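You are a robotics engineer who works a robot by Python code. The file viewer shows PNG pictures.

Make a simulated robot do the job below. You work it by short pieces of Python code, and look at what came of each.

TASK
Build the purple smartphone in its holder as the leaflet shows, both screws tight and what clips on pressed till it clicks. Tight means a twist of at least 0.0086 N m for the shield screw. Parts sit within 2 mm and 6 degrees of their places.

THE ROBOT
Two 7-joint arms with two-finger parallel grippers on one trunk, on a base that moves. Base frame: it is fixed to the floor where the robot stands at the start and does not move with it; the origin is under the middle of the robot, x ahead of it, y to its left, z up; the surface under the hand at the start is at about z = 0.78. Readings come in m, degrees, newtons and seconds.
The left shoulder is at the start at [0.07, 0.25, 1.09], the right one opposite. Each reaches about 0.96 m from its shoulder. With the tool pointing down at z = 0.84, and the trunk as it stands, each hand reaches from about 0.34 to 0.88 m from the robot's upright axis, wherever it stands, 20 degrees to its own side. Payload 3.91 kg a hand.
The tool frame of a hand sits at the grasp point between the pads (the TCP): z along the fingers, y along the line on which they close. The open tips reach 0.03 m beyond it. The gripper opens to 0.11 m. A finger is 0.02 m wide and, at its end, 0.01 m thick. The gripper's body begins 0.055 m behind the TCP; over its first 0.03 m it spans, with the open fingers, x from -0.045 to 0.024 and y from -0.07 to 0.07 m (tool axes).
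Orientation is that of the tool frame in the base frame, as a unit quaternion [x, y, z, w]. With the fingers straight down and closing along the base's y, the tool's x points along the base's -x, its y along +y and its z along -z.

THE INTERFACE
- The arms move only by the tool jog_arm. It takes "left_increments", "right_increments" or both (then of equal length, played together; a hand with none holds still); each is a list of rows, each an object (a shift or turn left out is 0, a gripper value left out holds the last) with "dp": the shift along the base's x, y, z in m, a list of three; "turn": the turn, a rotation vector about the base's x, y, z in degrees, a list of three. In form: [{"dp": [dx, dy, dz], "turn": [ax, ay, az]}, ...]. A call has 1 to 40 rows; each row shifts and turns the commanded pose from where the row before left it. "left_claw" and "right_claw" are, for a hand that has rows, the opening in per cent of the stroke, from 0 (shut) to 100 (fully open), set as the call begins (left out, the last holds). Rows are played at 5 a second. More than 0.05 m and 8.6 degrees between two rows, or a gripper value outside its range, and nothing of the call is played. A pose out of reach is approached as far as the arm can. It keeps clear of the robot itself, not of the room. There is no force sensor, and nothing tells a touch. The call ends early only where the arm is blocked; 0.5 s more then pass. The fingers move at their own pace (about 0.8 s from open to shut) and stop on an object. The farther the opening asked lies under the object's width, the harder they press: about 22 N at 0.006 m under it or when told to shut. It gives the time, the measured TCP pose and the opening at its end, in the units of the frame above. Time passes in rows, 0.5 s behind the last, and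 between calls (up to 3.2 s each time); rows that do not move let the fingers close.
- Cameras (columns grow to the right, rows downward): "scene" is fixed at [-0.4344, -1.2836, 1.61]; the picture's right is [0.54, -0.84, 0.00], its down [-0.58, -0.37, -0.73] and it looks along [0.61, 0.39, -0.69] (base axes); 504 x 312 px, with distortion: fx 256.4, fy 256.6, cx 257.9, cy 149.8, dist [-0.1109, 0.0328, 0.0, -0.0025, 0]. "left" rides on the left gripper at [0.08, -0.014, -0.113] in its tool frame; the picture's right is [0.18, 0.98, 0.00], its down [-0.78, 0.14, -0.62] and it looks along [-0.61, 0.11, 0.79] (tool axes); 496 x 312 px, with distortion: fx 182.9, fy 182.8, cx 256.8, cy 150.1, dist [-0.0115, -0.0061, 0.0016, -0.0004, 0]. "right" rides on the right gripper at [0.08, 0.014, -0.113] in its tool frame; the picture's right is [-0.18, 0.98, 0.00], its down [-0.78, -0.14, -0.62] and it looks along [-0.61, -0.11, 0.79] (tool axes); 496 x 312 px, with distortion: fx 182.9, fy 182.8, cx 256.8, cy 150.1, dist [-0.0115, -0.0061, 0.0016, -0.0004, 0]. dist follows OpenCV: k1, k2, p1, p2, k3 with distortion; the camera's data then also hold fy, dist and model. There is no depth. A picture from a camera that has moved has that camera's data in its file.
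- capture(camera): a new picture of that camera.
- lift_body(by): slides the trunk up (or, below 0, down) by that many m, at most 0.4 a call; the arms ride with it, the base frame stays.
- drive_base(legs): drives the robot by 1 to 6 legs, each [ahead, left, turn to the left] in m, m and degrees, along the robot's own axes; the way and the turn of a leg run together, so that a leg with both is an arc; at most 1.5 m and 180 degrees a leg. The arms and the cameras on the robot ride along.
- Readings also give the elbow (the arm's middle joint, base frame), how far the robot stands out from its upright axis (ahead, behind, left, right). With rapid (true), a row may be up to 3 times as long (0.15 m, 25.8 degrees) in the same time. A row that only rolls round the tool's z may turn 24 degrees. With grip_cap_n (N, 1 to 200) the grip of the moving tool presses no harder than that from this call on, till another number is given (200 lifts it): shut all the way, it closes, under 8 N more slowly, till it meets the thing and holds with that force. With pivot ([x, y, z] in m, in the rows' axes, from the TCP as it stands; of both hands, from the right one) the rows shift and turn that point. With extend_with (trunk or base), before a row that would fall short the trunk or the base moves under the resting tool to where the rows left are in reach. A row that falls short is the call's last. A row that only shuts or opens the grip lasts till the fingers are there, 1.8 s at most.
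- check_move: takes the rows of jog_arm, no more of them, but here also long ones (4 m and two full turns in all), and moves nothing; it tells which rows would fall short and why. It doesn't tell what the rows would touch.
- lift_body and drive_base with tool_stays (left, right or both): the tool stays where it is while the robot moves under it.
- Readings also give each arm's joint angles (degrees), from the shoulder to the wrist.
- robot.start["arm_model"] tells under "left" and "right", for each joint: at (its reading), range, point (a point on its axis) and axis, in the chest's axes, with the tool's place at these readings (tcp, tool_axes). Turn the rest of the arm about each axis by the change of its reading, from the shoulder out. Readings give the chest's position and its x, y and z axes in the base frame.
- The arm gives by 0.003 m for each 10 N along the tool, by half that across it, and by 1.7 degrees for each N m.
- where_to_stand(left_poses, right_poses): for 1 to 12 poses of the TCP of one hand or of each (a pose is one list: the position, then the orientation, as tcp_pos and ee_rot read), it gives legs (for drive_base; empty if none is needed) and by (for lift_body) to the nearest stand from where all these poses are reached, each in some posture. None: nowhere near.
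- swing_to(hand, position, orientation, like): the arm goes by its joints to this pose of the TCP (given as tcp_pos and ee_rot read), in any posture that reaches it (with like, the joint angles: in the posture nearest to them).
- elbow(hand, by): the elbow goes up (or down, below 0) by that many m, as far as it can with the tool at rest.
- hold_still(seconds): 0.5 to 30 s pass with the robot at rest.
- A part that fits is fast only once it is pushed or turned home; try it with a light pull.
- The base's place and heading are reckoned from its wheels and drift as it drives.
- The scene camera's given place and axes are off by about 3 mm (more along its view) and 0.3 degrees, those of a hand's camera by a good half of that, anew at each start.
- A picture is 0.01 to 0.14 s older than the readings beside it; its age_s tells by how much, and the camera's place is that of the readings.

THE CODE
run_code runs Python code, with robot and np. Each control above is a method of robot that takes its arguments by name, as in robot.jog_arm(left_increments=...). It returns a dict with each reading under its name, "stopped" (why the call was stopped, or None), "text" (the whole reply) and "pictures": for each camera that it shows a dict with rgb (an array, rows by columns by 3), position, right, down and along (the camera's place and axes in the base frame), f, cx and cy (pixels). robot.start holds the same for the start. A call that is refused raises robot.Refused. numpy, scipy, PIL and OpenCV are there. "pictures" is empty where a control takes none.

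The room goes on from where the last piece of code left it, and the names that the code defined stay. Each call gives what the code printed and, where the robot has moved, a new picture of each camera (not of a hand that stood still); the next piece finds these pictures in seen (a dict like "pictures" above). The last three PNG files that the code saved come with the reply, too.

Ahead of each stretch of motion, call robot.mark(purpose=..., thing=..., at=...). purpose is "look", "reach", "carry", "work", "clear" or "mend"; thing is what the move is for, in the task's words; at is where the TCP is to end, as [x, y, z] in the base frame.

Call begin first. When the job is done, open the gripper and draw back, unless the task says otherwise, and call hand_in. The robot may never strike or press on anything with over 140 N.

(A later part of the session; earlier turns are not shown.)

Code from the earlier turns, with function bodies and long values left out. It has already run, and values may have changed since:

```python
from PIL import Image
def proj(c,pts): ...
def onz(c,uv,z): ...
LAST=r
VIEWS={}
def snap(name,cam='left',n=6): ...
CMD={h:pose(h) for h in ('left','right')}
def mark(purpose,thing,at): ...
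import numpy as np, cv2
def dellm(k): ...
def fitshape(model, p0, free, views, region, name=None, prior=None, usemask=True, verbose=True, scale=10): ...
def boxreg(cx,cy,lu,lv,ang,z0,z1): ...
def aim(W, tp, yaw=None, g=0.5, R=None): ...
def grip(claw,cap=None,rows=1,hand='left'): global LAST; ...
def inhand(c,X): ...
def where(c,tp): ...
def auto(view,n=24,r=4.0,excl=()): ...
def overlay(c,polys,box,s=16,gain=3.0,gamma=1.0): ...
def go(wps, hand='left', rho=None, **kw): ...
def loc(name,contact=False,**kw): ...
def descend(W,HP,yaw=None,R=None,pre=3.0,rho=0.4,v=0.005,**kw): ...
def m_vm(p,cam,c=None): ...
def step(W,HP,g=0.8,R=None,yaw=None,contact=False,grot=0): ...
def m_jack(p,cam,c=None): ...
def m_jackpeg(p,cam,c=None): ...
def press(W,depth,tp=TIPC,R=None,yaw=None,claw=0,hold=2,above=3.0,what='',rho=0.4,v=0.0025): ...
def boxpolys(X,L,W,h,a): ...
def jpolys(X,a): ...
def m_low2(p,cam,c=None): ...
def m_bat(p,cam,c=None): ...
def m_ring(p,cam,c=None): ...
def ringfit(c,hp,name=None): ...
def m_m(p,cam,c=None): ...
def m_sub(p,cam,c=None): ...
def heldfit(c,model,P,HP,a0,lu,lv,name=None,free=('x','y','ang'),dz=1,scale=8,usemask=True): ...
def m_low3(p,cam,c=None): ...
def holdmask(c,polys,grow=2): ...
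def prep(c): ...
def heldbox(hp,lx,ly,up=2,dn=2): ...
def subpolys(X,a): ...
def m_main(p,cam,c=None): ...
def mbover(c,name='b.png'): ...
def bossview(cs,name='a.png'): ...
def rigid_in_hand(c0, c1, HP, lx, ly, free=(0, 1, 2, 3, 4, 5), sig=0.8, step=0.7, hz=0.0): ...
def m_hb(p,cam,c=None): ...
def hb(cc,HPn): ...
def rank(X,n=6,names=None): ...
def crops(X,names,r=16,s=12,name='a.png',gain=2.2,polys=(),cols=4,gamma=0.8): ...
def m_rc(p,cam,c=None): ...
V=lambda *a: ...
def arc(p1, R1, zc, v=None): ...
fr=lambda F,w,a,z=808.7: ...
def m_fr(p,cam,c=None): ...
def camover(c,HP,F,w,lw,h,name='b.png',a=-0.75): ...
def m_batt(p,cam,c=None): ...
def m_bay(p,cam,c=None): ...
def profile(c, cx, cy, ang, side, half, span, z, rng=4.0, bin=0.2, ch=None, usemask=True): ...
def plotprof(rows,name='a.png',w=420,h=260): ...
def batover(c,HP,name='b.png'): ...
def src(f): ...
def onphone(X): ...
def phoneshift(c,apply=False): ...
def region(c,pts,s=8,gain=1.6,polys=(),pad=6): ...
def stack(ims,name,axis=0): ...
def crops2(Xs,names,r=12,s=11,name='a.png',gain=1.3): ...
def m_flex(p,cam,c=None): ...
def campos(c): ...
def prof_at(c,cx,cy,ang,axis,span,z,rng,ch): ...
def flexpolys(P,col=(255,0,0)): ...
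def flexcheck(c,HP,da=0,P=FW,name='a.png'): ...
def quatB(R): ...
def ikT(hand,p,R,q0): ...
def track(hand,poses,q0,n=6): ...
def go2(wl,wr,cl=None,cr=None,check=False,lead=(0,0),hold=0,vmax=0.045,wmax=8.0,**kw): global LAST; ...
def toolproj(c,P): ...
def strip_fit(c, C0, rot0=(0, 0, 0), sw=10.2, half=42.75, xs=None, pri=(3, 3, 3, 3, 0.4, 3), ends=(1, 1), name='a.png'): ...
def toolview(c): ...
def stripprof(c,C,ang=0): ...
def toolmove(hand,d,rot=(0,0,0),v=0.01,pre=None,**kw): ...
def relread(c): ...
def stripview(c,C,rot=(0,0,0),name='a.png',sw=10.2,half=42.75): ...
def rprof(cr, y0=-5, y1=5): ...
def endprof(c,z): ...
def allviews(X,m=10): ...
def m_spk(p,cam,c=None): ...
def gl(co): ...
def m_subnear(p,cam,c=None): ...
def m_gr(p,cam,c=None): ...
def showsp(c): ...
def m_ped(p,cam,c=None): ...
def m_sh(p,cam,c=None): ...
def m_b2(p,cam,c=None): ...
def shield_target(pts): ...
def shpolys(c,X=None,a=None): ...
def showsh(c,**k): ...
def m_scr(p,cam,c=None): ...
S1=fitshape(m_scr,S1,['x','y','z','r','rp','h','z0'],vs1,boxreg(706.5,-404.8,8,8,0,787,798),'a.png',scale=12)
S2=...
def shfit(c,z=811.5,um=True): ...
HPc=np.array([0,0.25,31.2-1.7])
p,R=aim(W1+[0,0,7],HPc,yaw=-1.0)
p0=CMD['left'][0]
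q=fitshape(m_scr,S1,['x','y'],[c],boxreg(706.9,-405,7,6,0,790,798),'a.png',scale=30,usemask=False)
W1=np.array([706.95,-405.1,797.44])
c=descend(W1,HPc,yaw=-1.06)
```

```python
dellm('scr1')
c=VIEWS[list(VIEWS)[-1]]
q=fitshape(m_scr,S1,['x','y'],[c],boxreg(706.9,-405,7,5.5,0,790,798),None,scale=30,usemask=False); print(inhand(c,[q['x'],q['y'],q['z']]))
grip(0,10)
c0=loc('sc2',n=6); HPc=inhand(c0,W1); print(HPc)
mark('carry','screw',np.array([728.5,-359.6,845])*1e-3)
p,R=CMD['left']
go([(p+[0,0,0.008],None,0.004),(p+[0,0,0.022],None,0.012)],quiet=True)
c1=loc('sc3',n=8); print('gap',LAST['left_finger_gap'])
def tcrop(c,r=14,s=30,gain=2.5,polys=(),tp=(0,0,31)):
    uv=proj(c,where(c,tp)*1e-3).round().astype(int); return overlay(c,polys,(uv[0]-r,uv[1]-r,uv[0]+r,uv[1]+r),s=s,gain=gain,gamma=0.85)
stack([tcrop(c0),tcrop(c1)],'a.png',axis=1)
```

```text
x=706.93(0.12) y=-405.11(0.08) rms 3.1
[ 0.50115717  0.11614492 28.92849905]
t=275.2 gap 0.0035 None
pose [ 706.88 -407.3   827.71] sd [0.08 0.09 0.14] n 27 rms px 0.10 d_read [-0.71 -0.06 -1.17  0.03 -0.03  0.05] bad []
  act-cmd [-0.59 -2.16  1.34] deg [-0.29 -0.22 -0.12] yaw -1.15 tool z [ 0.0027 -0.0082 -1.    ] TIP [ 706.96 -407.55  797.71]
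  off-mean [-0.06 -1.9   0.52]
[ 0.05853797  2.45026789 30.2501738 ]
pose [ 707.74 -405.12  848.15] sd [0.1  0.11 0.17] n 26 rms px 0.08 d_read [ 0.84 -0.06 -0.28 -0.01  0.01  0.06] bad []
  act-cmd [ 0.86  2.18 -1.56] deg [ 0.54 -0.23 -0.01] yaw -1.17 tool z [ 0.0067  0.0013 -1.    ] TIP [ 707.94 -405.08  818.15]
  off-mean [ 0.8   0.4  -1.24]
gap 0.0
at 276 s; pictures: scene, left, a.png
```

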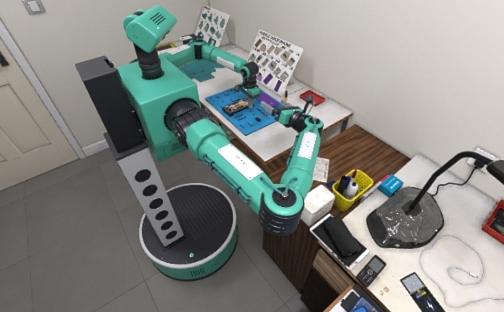

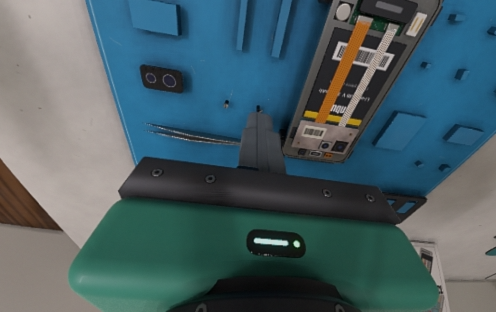

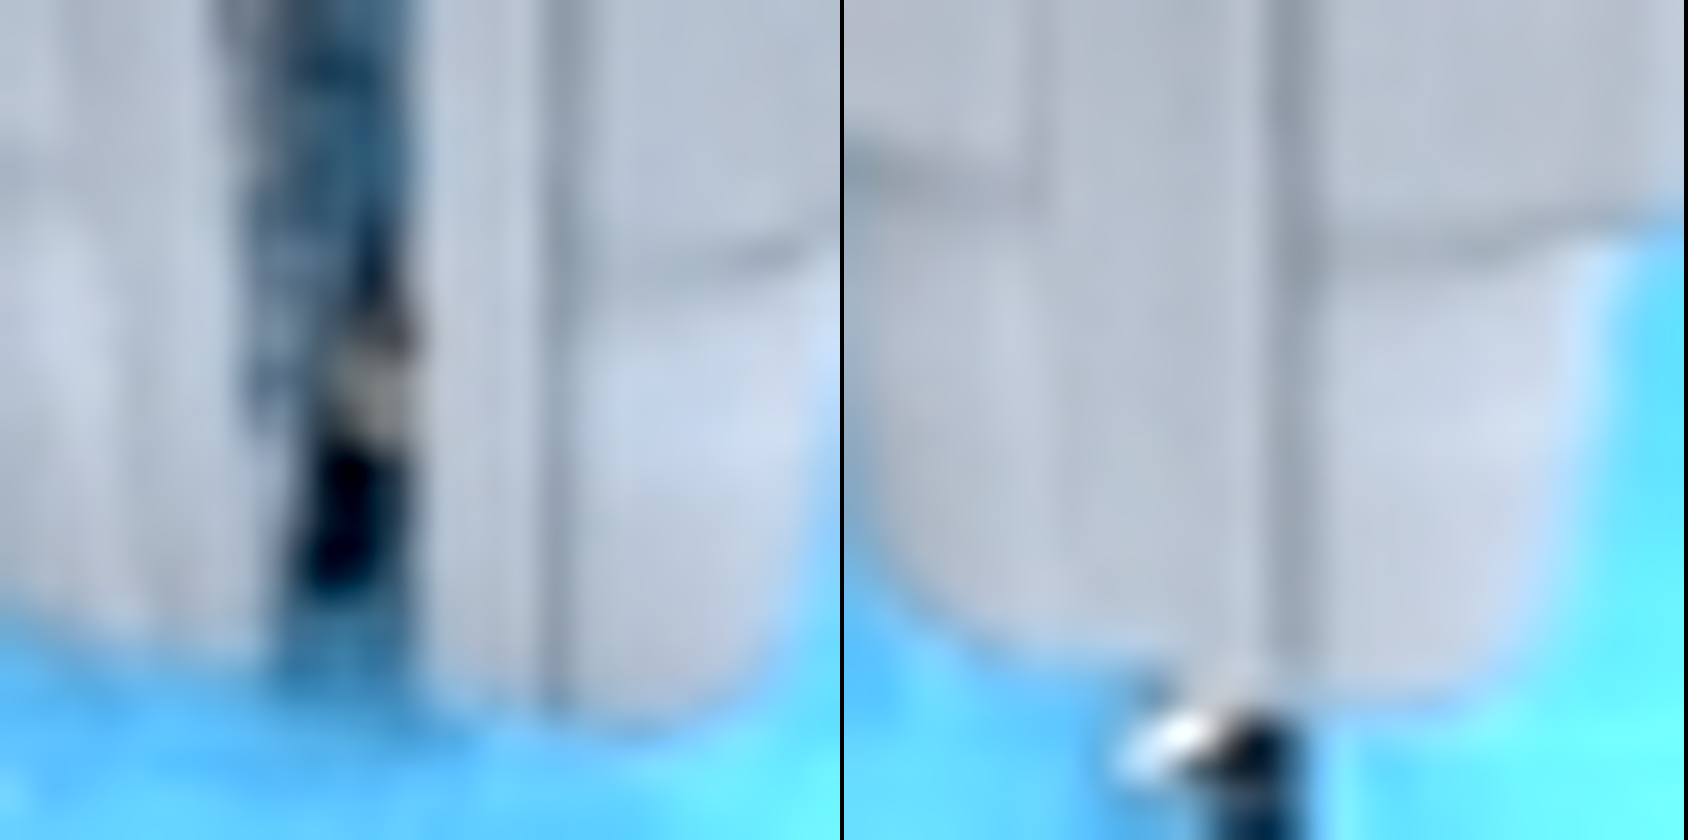

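```python
p,R=CMD['left']
mark('mend','screw',p)
grip(20,200)
c=loc('sc4',n=8)
cr=snap('R20','right',n=8)
stack([tcrop(c,r=20,s=22,tp=(0,0,50),gain=2.0),overlay(c,[],(200,70,320,150),s=8,gain=1.8)],'a.png',axis=1)
uv=proj(cr,np.array([706.9,-405,797])*1e-3).round().astype(int); print(uv)
stack([overlay(cr,[],(uv[0]-30,uv[1]-20,uv[0]+30,uv[1]+20),s=16,gain=1.8)],'b.png')
```

```text
t=277.0 gap 0.022 None
pose [ 708.01 -405.49  848.35] sd [0.1  0.11 0.15] n 27 rms px 0.12 d_read [ 1.01 -0.12 -0.37 -0.02  0.    0.15] bad []
  act-cmd [ 0.27 -0.37  0.2 ] deg [0.13 0.1  0.04] yaw -1.13 tool z [ 0.0049  0.0036 -1.    ] TIP [ 708.15 -405.39  818.35]
  off-mean [ 0.88 -0.14 -1.03]
[334 123]
at 277 s; pictures: scene, left, a.png, b.png
```

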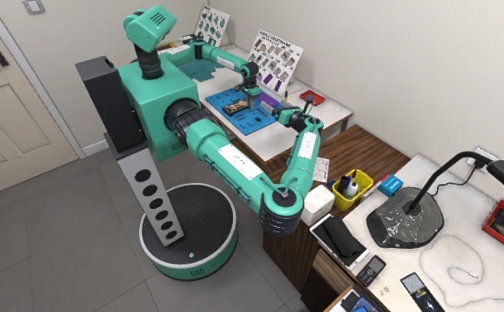

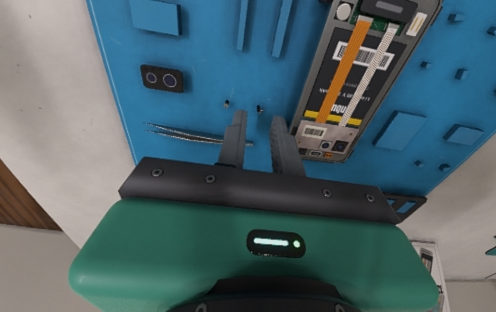

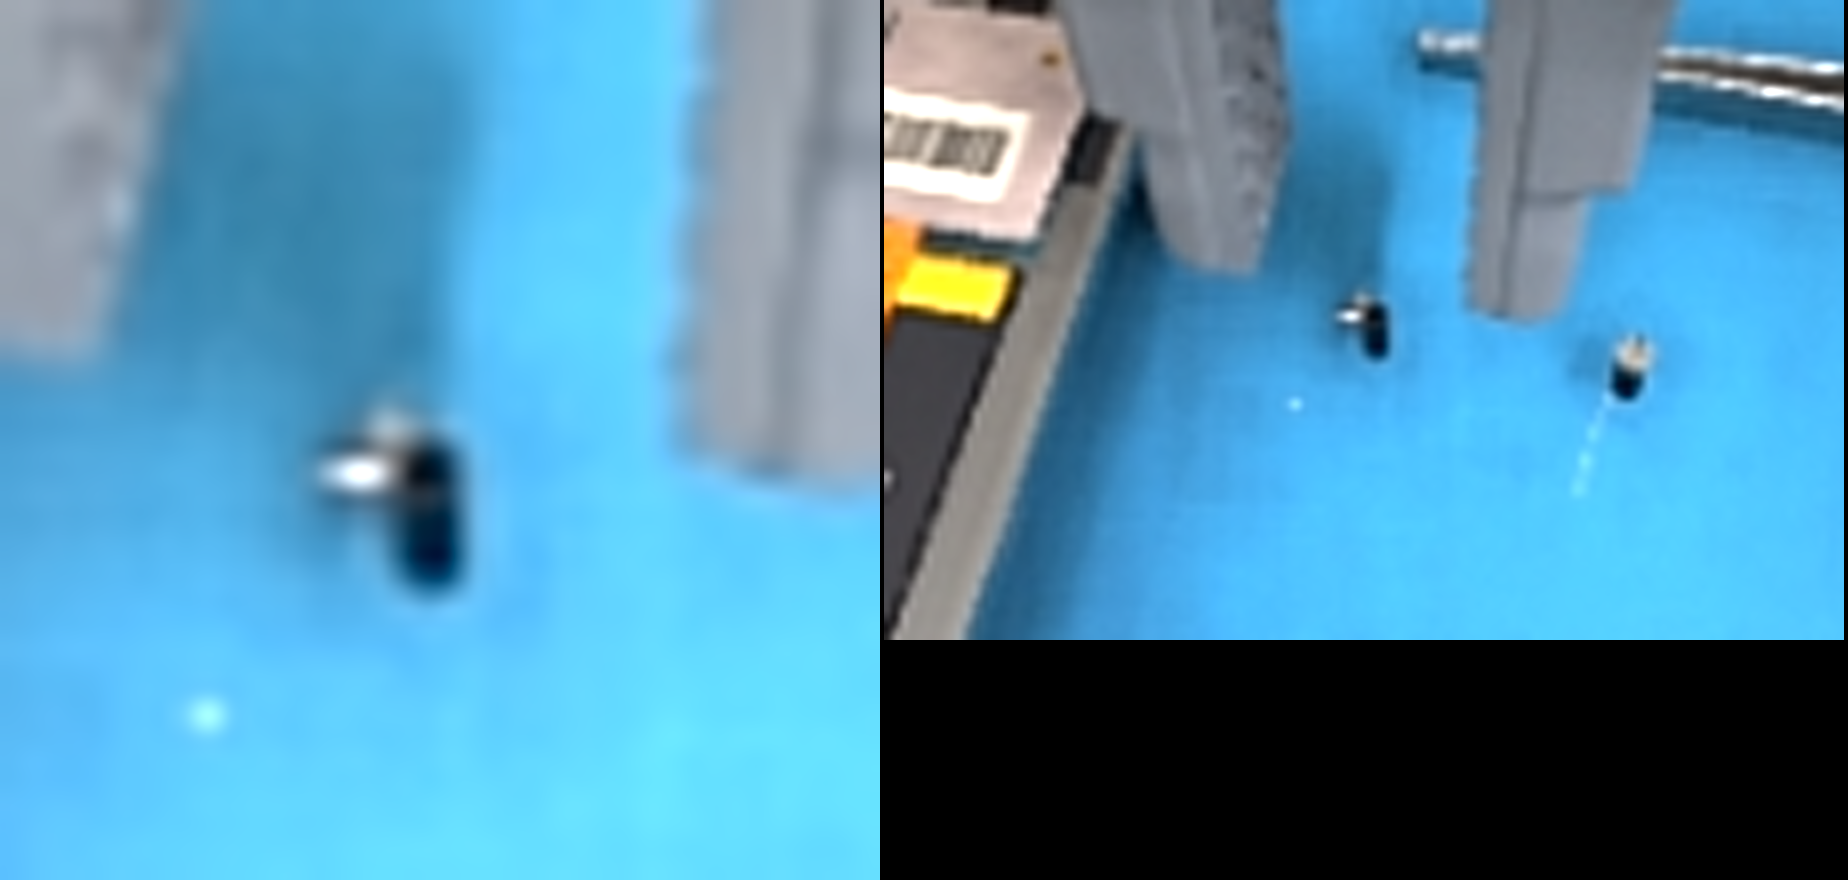

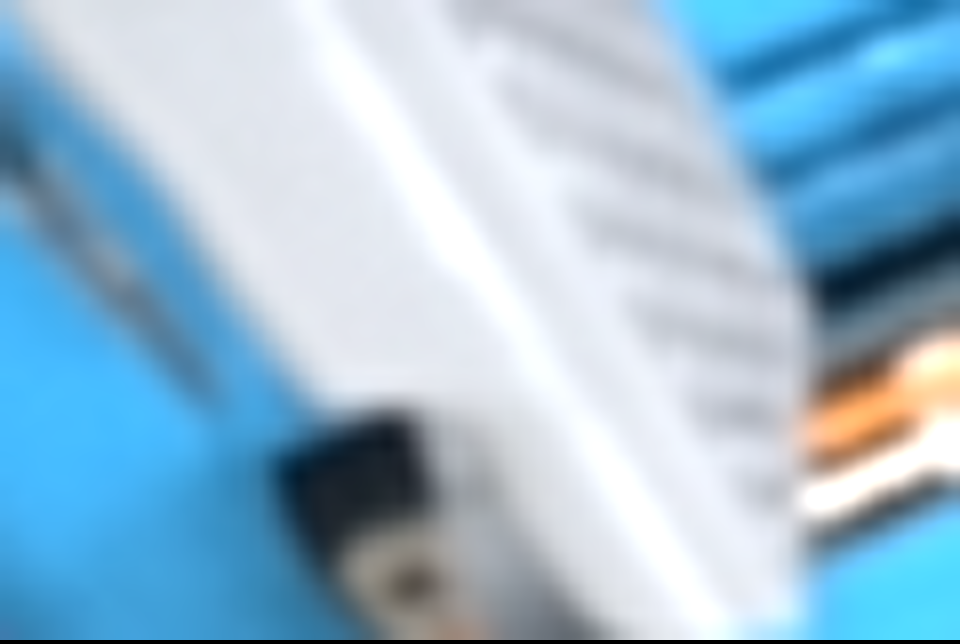

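```python
p0,R0=CMD['left']
p=np.array([783,-391,836.5])*1e-3
mark('look','screw',p)
go([(np.r_[p0[:2]+[0.02,0],0.849],None,0.02),(np.r_[p[0]-0.008,p[1],0.845],None,0.03),(p,None,0.012)],rho=0.4,quiet=True)
c=loc('sc5',ba=1,n=12)
crops([711,-403,790],['sc4','sc5'],r=12,s=36,name='a.png',gain=1.7,gamma=0.9)
```

```text
pose [ 781.58 -389.82  836.25] sd [0.1  0.16 0.23] n 9 rms px 0.02 d_read [ 0.86  0.01  0.15 -0.   -0.01  0.02] bad []
  act-cmd [-1.42  1.18 -0.25] deg [-0.02  0.08 -0.14] yaw -1.28 tool z [ 0.0035  0.0031 -1.    ] TIP [ 781.69 -389.73  806.25]
  off-mean [-1.14  1.12 -0.66]
at 278 s; pictures: scene, left, a.png
```

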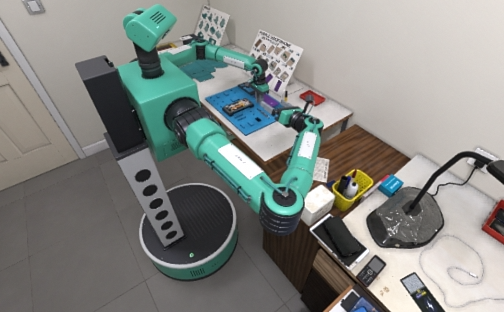

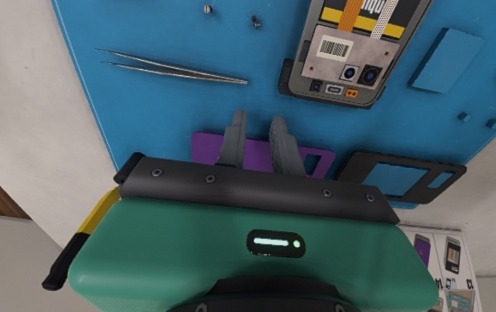

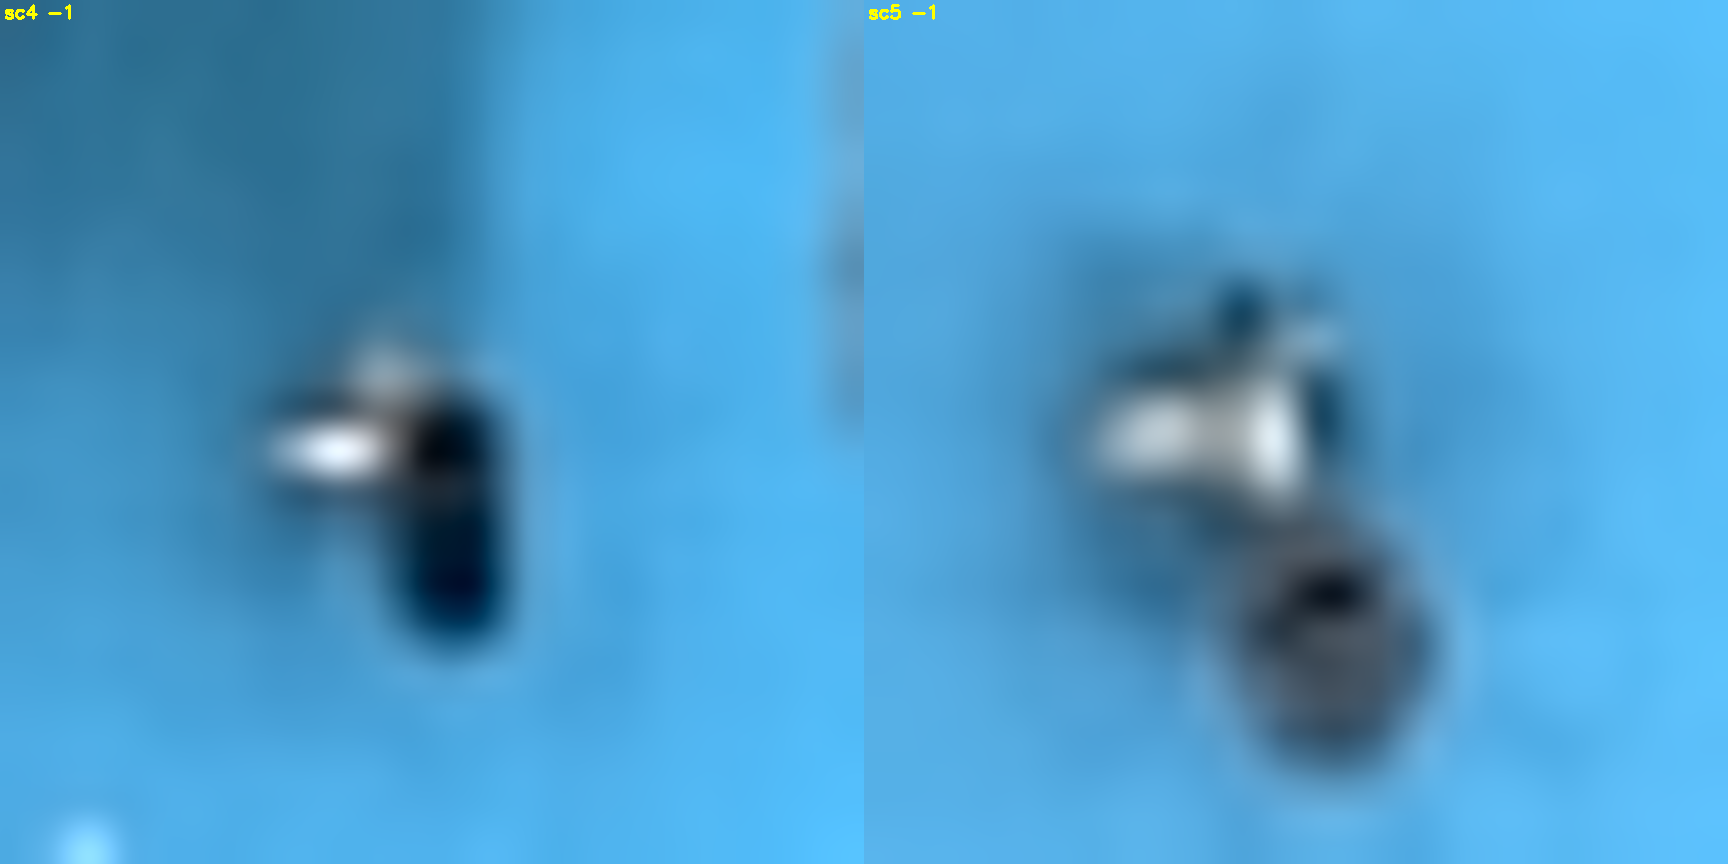

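```python
c=VIEWS['sc5']; uv0=proj(c,np.array([711,-403,790])*1e-3).round().astype(int); print(uv0)
def crop2uv(uv0,r,s,x,y): return np.array([uv0[0]+r-0.5-x/s,uv0[1]+r-0.5-y/s])
for nme,(x,y),z in (('tip',(1092-864,442),788.0),('shank/head',(1225-864,425),789),('head top',(1330-864,405),789.5),('far rim',(1250-864,280),789.3),('near rim',(1290-864,520),789.3),('post top',(1330-864,610),795.9)):
    print(nme,(onz(c,crop2uv(uv0,12,36,x,y),z*1e-3)*1e3).round(2))
ims=[]
for k in ('R12','R14','R17'):
    ims.append(overlay(VIEWS[k],[],(150,40,370,200),s=4,gain=1.5))
stack([np.hstack(ims[:2]),ims[2]],'a.png')
cr=VIEWS['R20']; stack([overlay(cr,[],(0,0,496,312),s=3,gain=1.3)],'b.png')
```

```text
[255  25]
tip [ 709.81 -399.59  788.  ]
shank/head [ 710.47 -402.26  789.  ]
head top [ 711.11 -404.32  789.5 ]
far rim [ 713.01 -402.38  789.3 ]
near rim [ 709.05 -403.81  789.3 ]
post top [ 707.39 -404.82  795.9 ]
at 278 s; pictures: a.png, b.png
```

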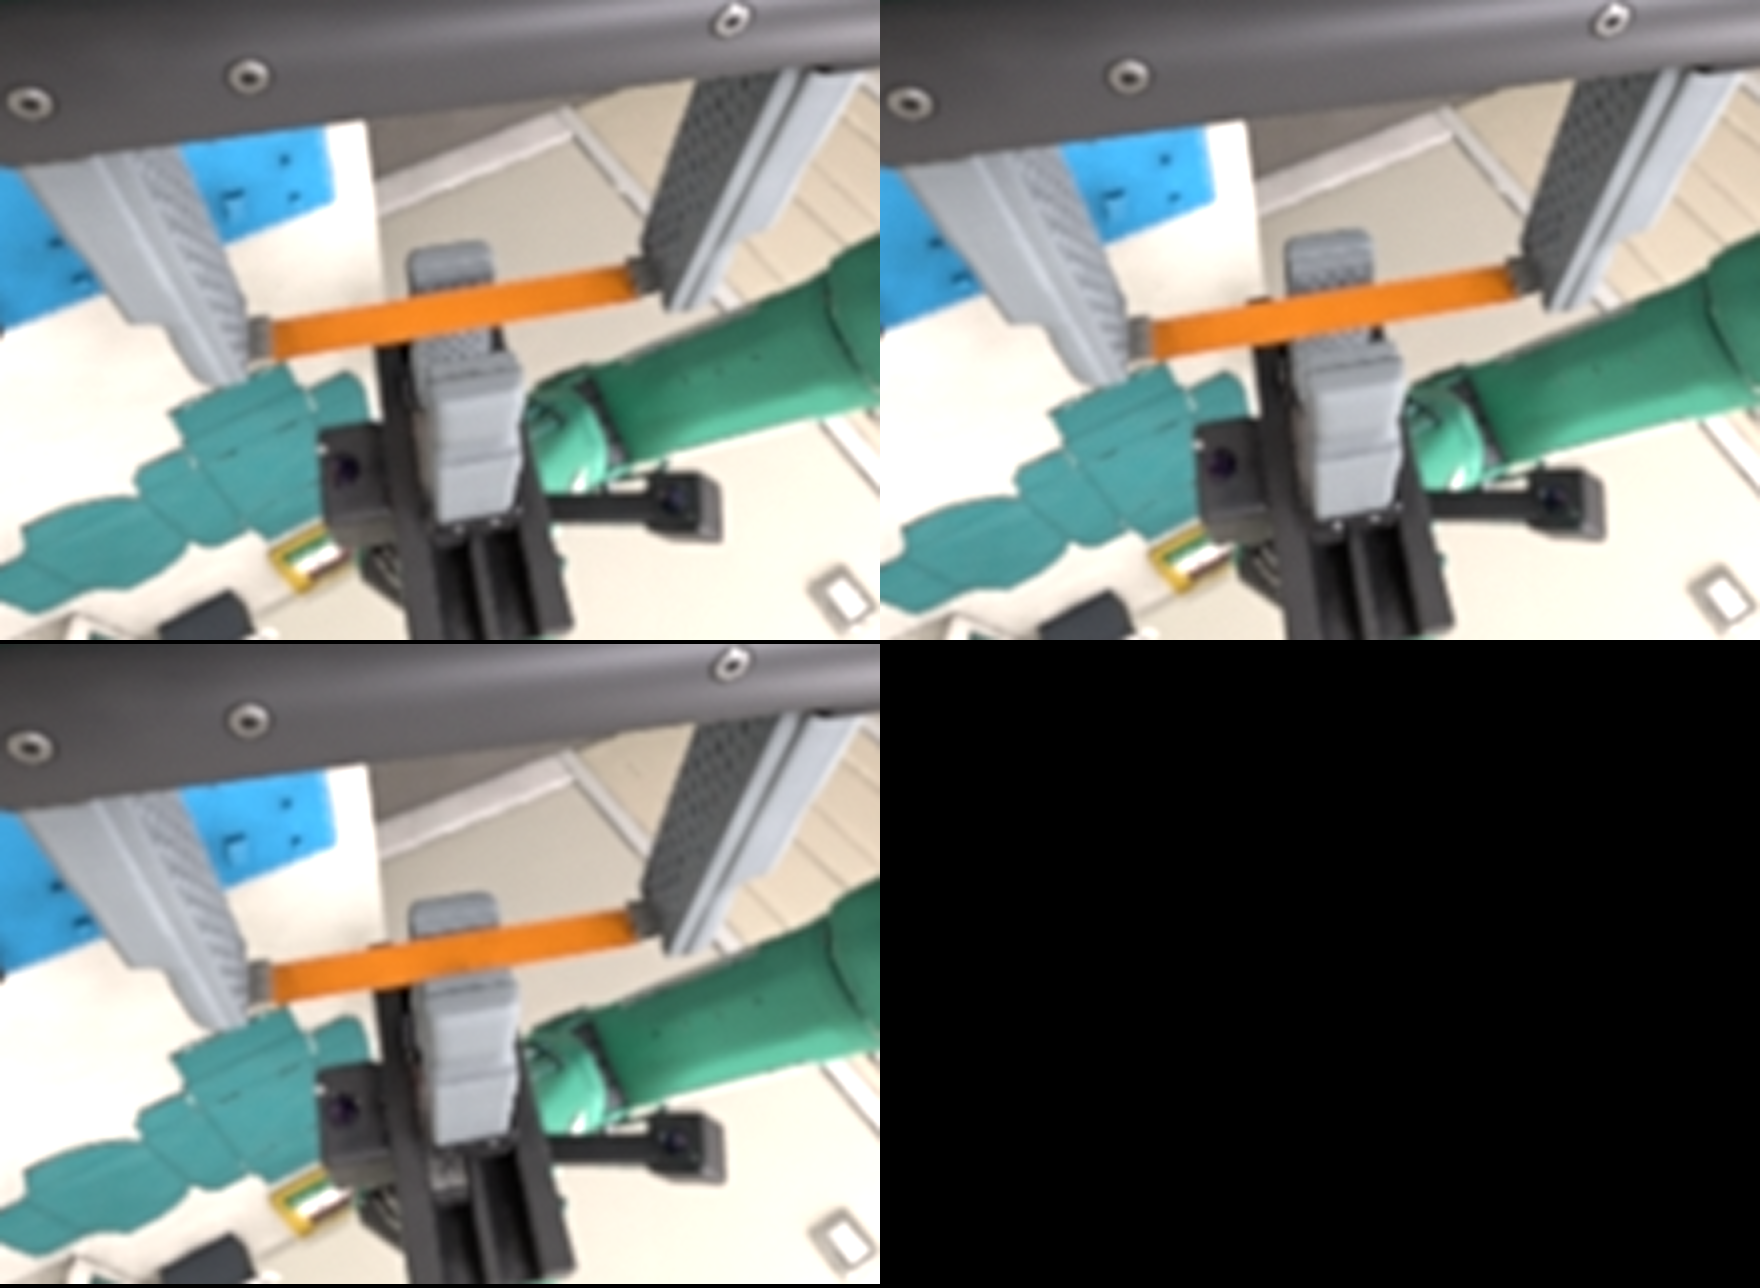

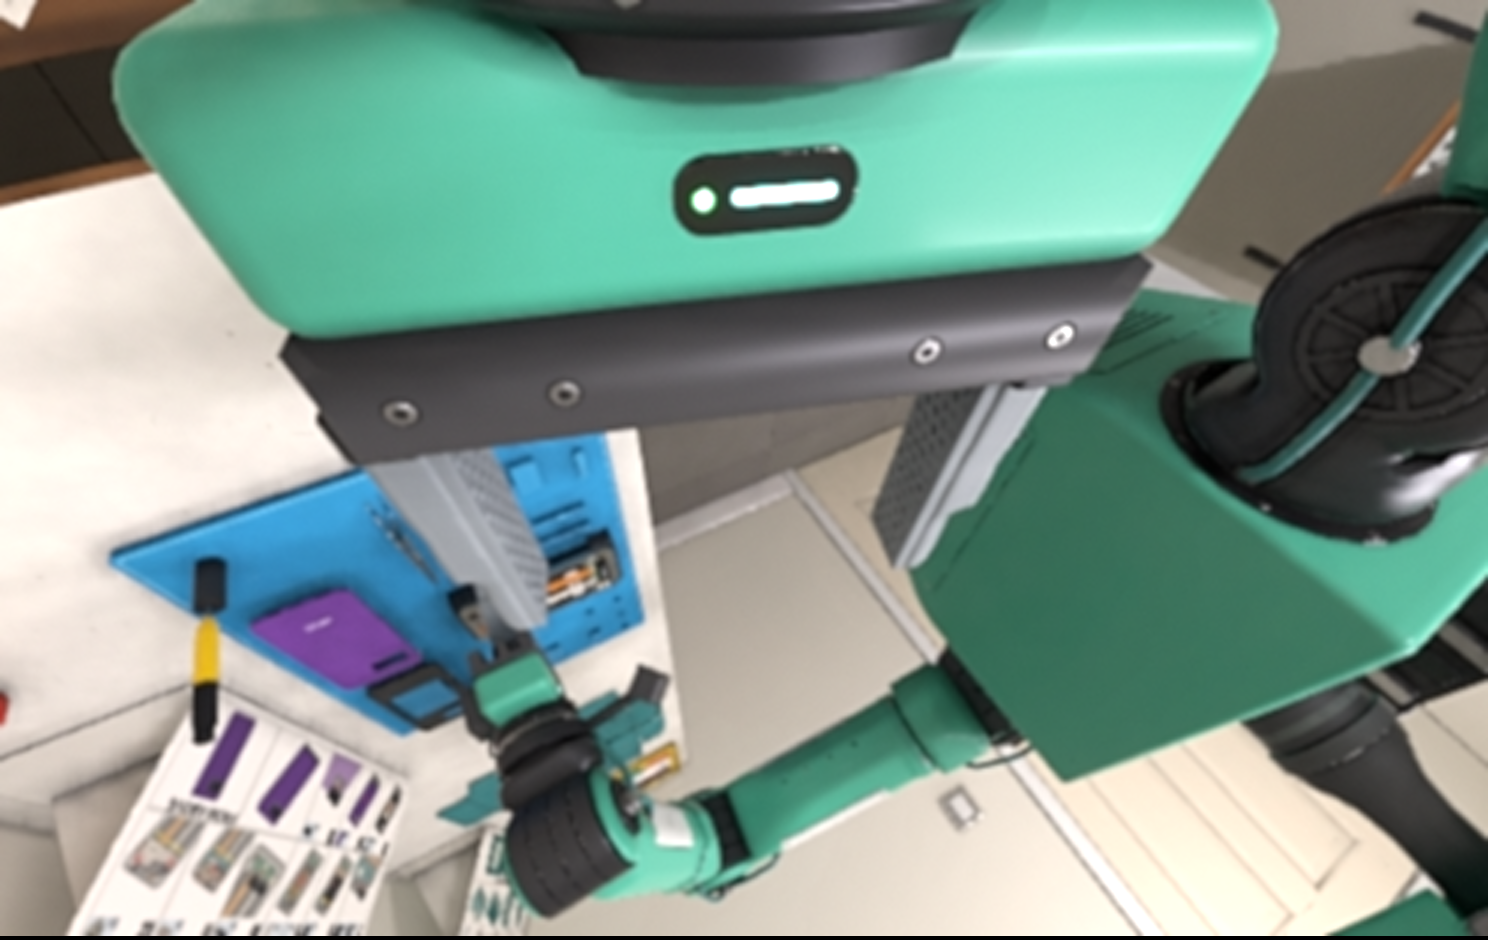

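```python
HPc=np.array([0,0.25,31.2-1.9])
W2=np.array([S2['x'],S2['y'],S2['z']])
p,R=aim(W2+[0,0,6.5],HPc,yaw=-1.0)
mark('reach','screw',p-[0,0,0.0065])
p0=CMD['left'][0]
go([(np.r_[p[0]+0.010,p[1]+0.004,0.839],R,0.03),(p,R,0.008)],claw=9,rho=0.4,quiet=True)
c=loc('sd1',ba=1)
q=fitshape(m_scr,S2,['x','y'],[c],boxreg(706.35,-437.2,7,5.5,0,790,798),None,scale=30,usemask=False)
print(inhand(c,[q['x'],q['y'],q['z']]))
W2=np.array([q['x'],q['y'],q['z']])
auto('sd1')
c=descend(W2,HPc,yaw=-1.06)
```

```text
pose [ 707.08 -439.93  833.63] sd [0.13 0.12 0.18] n 27 rms px 0.10 d_read [-0.57  0.25 -0.32  0.02  0.   -0.02] bad []
  act-cmd [ 0.77 -2.48  0.37] deg [-0.19  0.08  0.39] yaw -0.75 tool z [ 0.0003 -0.0017 -1.    ] TIP [ 707.09 -439.99  803.63]
  off-mean [ 0.32 -2.08  0.22]
x=706.55(0.10) y=-437.44(0.08) rms 2.8
[ 0.57560371  2.5497913  36.1647278 ]
auto {'batt': 5, 'flex': 5, 'phone': 7, 'shield': 5, 'spk': 2}
pose [ 705.35 -438.69  826.05] sd [0.11 0.11 0.2 ] n 25 rms px 0.14 d_read [ 0.27  0.09 -0.95  0.05 -0.02  0.02] bad [('scrB', [0.1, -0.8])]
  act-cmd [-1.2  -1.02 -0.71] deg [-0.04  0.1   0.1 ] yaw -0.80 tool z [-0.0016 -0.0016 -1.    ] TIP [ 705.3  -438.73  796.05]
  off-mean [-1.07 -1.62 -0.72]
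   -> point [ 705.3  -438.48  796.75] err [-1.25 -1.04 -0.71] in tool [ 1.24 -1.06  0.71] gap 0.0099
at 281 s; pictures: scene, left
```

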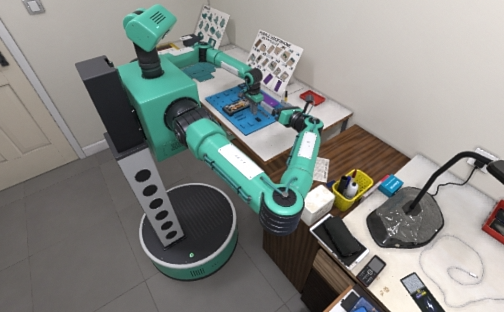

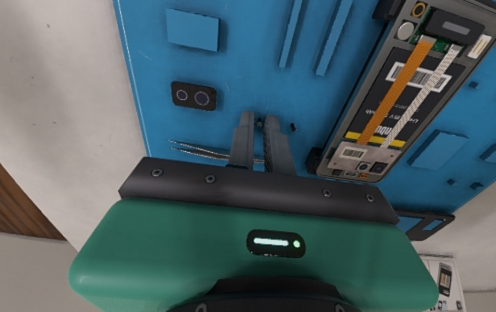

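```python
c=step(W2+[0,0,-0.2],HPc,g=0.7)
q=fitshape(m_scr,S2,['x','y'],[c],boxreg(706.5,-437.4,7,5.0,0,790,798),None,scale=30,usemask=False); print(inhand(c,[q['x'],q['y'],q['z']]))
```

```text
pose [ 706.21 -437.67  826.06] sd [0.1  0.1  0.16] n 27 rms px 0.11 d_read [ 0.2  -1.2   0.07  0.04  0.01 -0.02] bad []
  act-cmd [-0.01  0.29 -0.5 ] deg [-0.02 -0.03  0.06] yaw -0.73 tool z [-0.0012 -0.0019 -1.    ] TIP [ 706.17 -437.72  796.06]
  off-mean [-0.91 -1.2  -0.89]
   -> point [ 706.18 -437.47  796.76] err [-0.38 -0.03 -0.5 ] gap 0.0099
x=706.32(0.10) y=-437.20(0.06) rms 2.6
[-0.13834473  0.51797103 28.60300338]
at 281 s; pictures: scene
```

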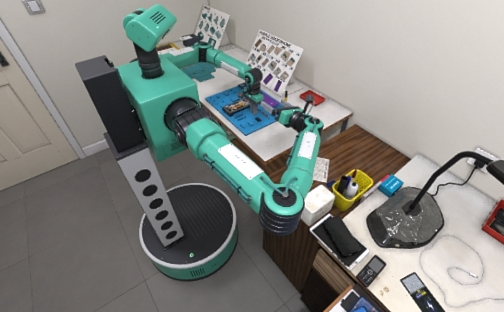

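```python
dellm('scr2')
grip(3.0,200)
c0=loc('sd2',n=8); print(inhand(c0,[q['x'],q['y'],q['z']]))
stack([tcrop(c),tcrop(c0)],'a.png',axis=1)
```

```text
t=281.7 gap 0.0039 None
pose [ 706.57 -437.4   826.17] sd [0.11 0.11 0.17] n 26 rms px 0.10 d_read [ 0.07 -0.91 -0.79  0.04 -0.01  0.09] bad []
  act-cmd [0.36 0.27 0.1 ] deg [ 0.16  0.12 -0.39] yaw -1.12 tool z [-0.0033  0.001  -1.    ] TIP [ 706.47 -437.37  796.17]
  off-mean [-0.35 -0.91 -0.44]
[ 0.15750543  0.1663593  28.70630836]
at 282 s; pictures: scene, left, a.png
```

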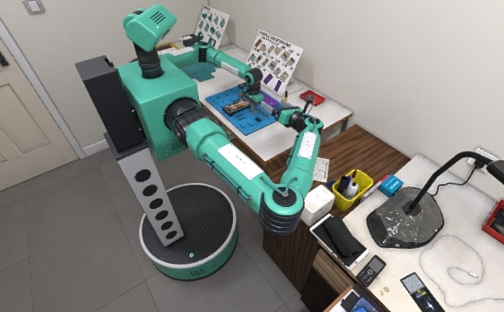

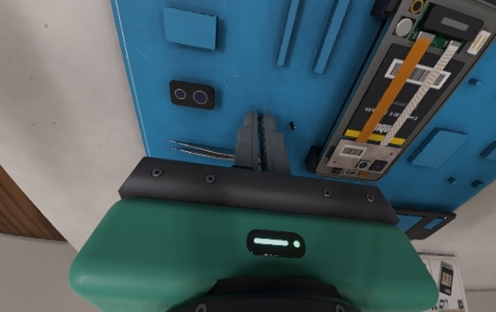

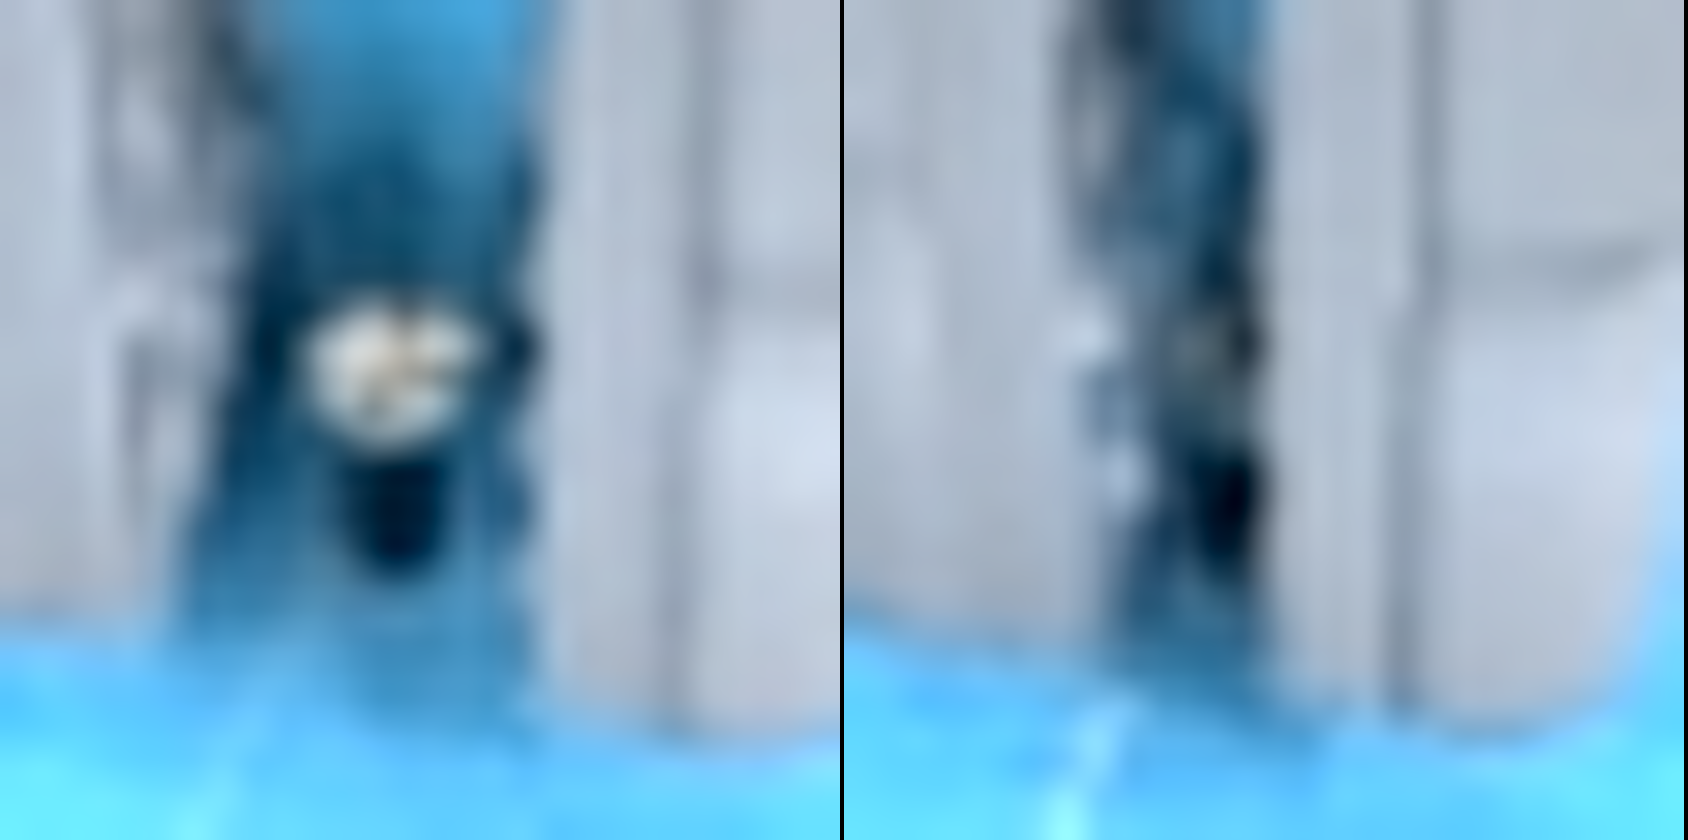

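```python
HPc=inhand(c0,[q['x'],q['y'],q['z']])
mark('carry','screw',np.array([728.5,-359.6,845])*1e-3)
p,R=CMD['left']
go([(p+[0,0,0.006],None,0.003),(p+[0,0,0.024],None,0.010)],quiet=True)
c1=loc('sd3',n=12); print('gap',LAST['left_finger_gap'])
def scrpolys(c,HP,L=3.0,h=1.5):
    t=np.arange(16)*2*np.pi/16; o=[]
    for r,dz,col in ((2.05,0,(255,0,0)),(2.05,h,(255,255,0)),(0.9,h+L,(0,255,0))): o.append(([where(c,np.array(HP)+[r*np.cos(a),r*np.sin(a),dz]) for a in t],col))
    return o
stack([tcrop(c1,gain=3.0),tcrop(c1,gain=3.0,polys=scrpolys(c1,HPc))],'a.png',axis=1)
```

```text
pose [ 706.06 -437.8   850.49] sd [0.13 0.12 0.19] n 28 rms px 0.26 d_read [ 0.27 -0.62 -0.97  0.05  0.08  0.02] bad [('deco2', [1.5, -0.3]), ('scrB', [0.0, -0.9])]
  act-cmd [-0.52 -0.4   0.32] deg [-0.18 -0.3  -0.04] yaw -1.16 tool z [ 0.0018 -0.0022 -1.    ] TIP [ 706.11 -437.86  820.49]
  off-mean [-0.86 -1.15  0.06]
gap 0.0043
at 283 s; pictures: scene, left, a.png
```

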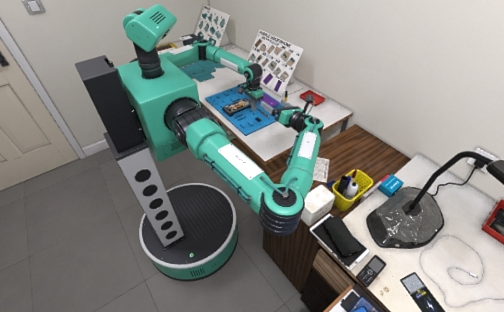

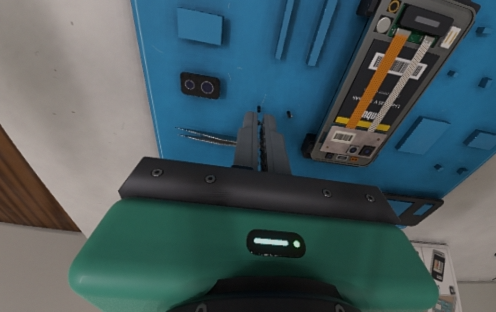

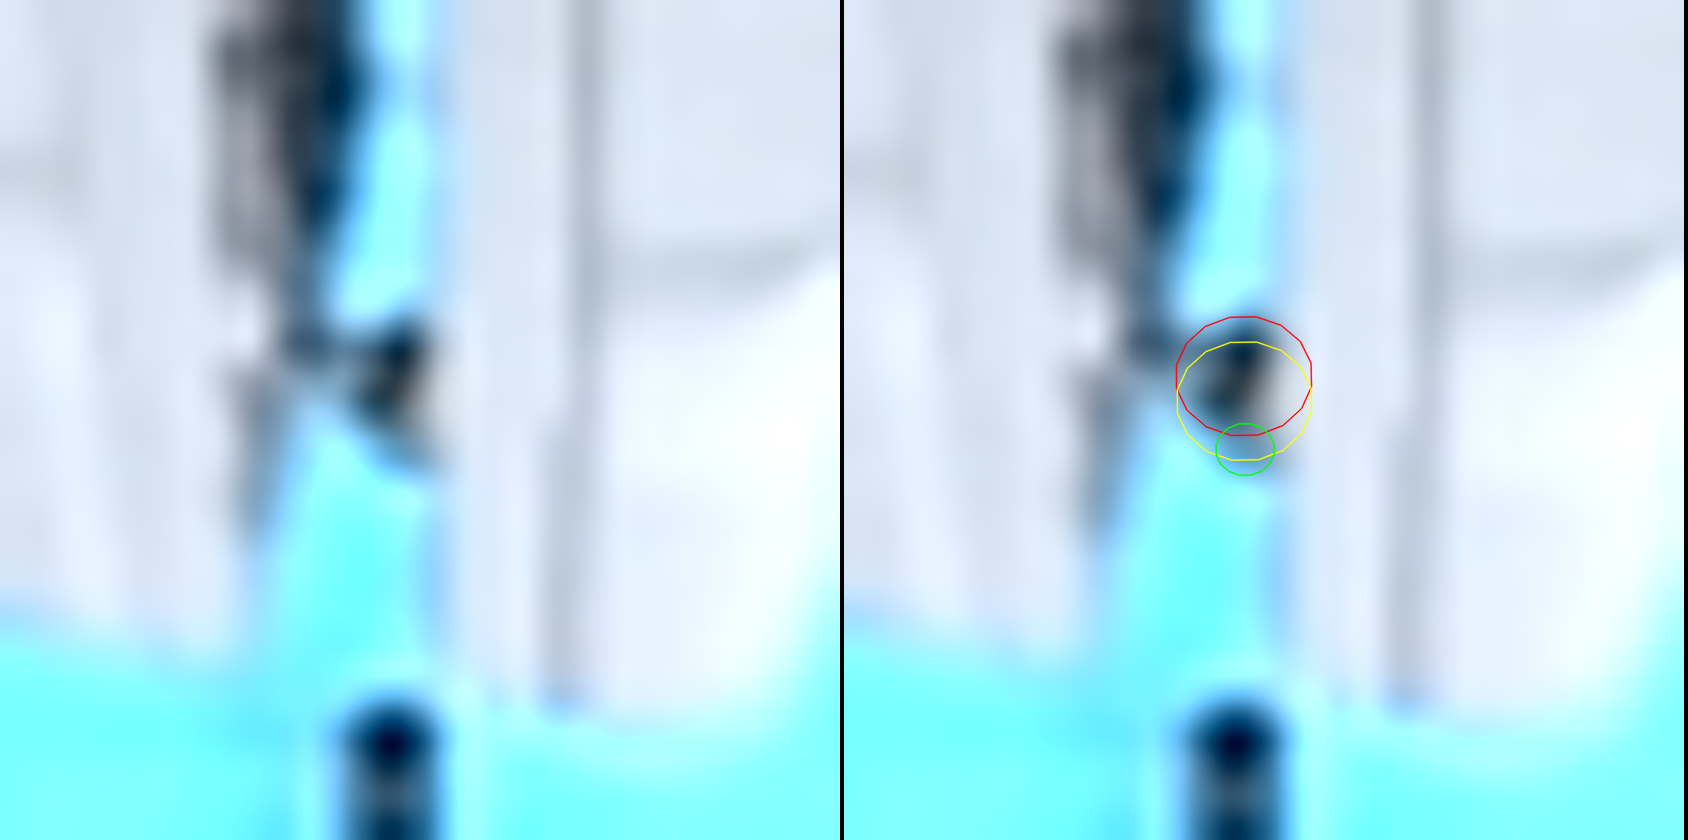

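```python
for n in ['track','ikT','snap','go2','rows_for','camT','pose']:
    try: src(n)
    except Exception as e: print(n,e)
print(CMD['right'], LAST['right_joint angles'], [k for k in LAST.keys()])
sc=snap('S9','scene',n=4)
Image.fromarray(cv2.resize(sc['rgb'][40:290,180:480],None,fx=5,fy=5,interpolation=cv2.INTER_CUBIC)).save('a.png')
```

```text
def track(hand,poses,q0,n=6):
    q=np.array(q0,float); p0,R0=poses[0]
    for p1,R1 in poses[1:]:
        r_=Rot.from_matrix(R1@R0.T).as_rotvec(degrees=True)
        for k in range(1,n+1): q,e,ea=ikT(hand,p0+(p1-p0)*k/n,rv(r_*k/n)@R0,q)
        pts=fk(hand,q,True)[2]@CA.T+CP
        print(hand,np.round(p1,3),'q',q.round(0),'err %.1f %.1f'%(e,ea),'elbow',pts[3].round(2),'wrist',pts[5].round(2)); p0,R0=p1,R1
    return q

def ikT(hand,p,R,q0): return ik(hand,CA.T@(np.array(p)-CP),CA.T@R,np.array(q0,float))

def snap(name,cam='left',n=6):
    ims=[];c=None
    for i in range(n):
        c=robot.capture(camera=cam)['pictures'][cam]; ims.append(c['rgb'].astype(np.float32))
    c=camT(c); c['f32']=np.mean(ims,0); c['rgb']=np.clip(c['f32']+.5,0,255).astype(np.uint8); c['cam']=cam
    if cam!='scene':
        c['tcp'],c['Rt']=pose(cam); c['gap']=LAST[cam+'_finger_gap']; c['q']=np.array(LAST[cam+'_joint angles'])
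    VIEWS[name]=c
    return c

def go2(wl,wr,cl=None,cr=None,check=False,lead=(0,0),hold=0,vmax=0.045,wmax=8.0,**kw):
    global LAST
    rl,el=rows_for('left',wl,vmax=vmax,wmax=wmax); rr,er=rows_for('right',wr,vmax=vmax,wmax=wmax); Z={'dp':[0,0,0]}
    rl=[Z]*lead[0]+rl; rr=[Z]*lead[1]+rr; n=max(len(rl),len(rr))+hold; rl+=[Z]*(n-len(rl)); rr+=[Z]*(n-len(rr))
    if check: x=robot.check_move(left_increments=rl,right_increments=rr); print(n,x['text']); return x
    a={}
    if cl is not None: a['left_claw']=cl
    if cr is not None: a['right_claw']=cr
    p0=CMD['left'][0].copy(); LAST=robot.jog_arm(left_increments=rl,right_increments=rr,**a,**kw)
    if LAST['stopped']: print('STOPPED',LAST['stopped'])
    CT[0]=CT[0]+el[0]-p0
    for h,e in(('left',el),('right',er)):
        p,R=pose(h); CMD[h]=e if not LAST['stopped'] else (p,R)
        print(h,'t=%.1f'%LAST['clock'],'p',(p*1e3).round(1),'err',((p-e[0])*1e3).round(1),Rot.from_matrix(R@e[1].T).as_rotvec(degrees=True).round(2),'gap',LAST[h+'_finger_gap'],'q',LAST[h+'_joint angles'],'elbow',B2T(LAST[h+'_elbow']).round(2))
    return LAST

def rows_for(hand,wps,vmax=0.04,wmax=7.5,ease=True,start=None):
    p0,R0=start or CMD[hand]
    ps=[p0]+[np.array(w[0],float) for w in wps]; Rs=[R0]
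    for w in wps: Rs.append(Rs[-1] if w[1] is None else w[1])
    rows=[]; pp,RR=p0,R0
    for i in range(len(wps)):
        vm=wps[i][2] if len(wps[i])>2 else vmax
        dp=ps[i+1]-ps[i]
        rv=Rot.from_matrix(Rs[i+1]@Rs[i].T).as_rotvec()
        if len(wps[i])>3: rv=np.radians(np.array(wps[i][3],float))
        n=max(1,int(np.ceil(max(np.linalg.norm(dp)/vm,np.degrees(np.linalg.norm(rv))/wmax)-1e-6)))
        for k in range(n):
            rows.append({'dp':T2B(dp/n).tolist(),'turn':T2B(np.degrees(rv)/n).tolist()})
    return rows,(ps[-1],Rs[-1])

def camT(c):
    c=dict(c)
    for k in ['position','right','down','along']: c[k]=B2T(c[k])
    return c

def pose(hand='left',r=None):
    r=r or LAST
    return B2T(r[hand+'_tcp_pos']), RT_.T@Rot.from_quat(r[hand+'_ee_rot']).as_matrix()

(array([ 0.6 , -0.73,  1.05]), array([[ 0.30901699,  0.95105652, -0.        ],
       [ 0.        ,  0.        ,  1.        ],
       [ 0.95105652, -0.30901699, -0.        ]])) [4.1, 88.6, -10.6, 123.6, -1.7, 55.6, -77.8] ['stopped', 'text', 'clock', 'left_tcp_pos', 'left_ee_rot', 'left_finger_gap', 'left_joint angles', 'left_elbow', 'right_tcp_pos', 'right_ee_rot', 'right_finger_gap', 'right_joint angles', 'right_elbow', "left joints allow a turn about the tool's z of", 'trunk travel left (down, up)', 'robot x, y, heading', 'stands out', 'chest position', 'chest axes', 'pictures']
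at 283 s; pictures: a.png
```

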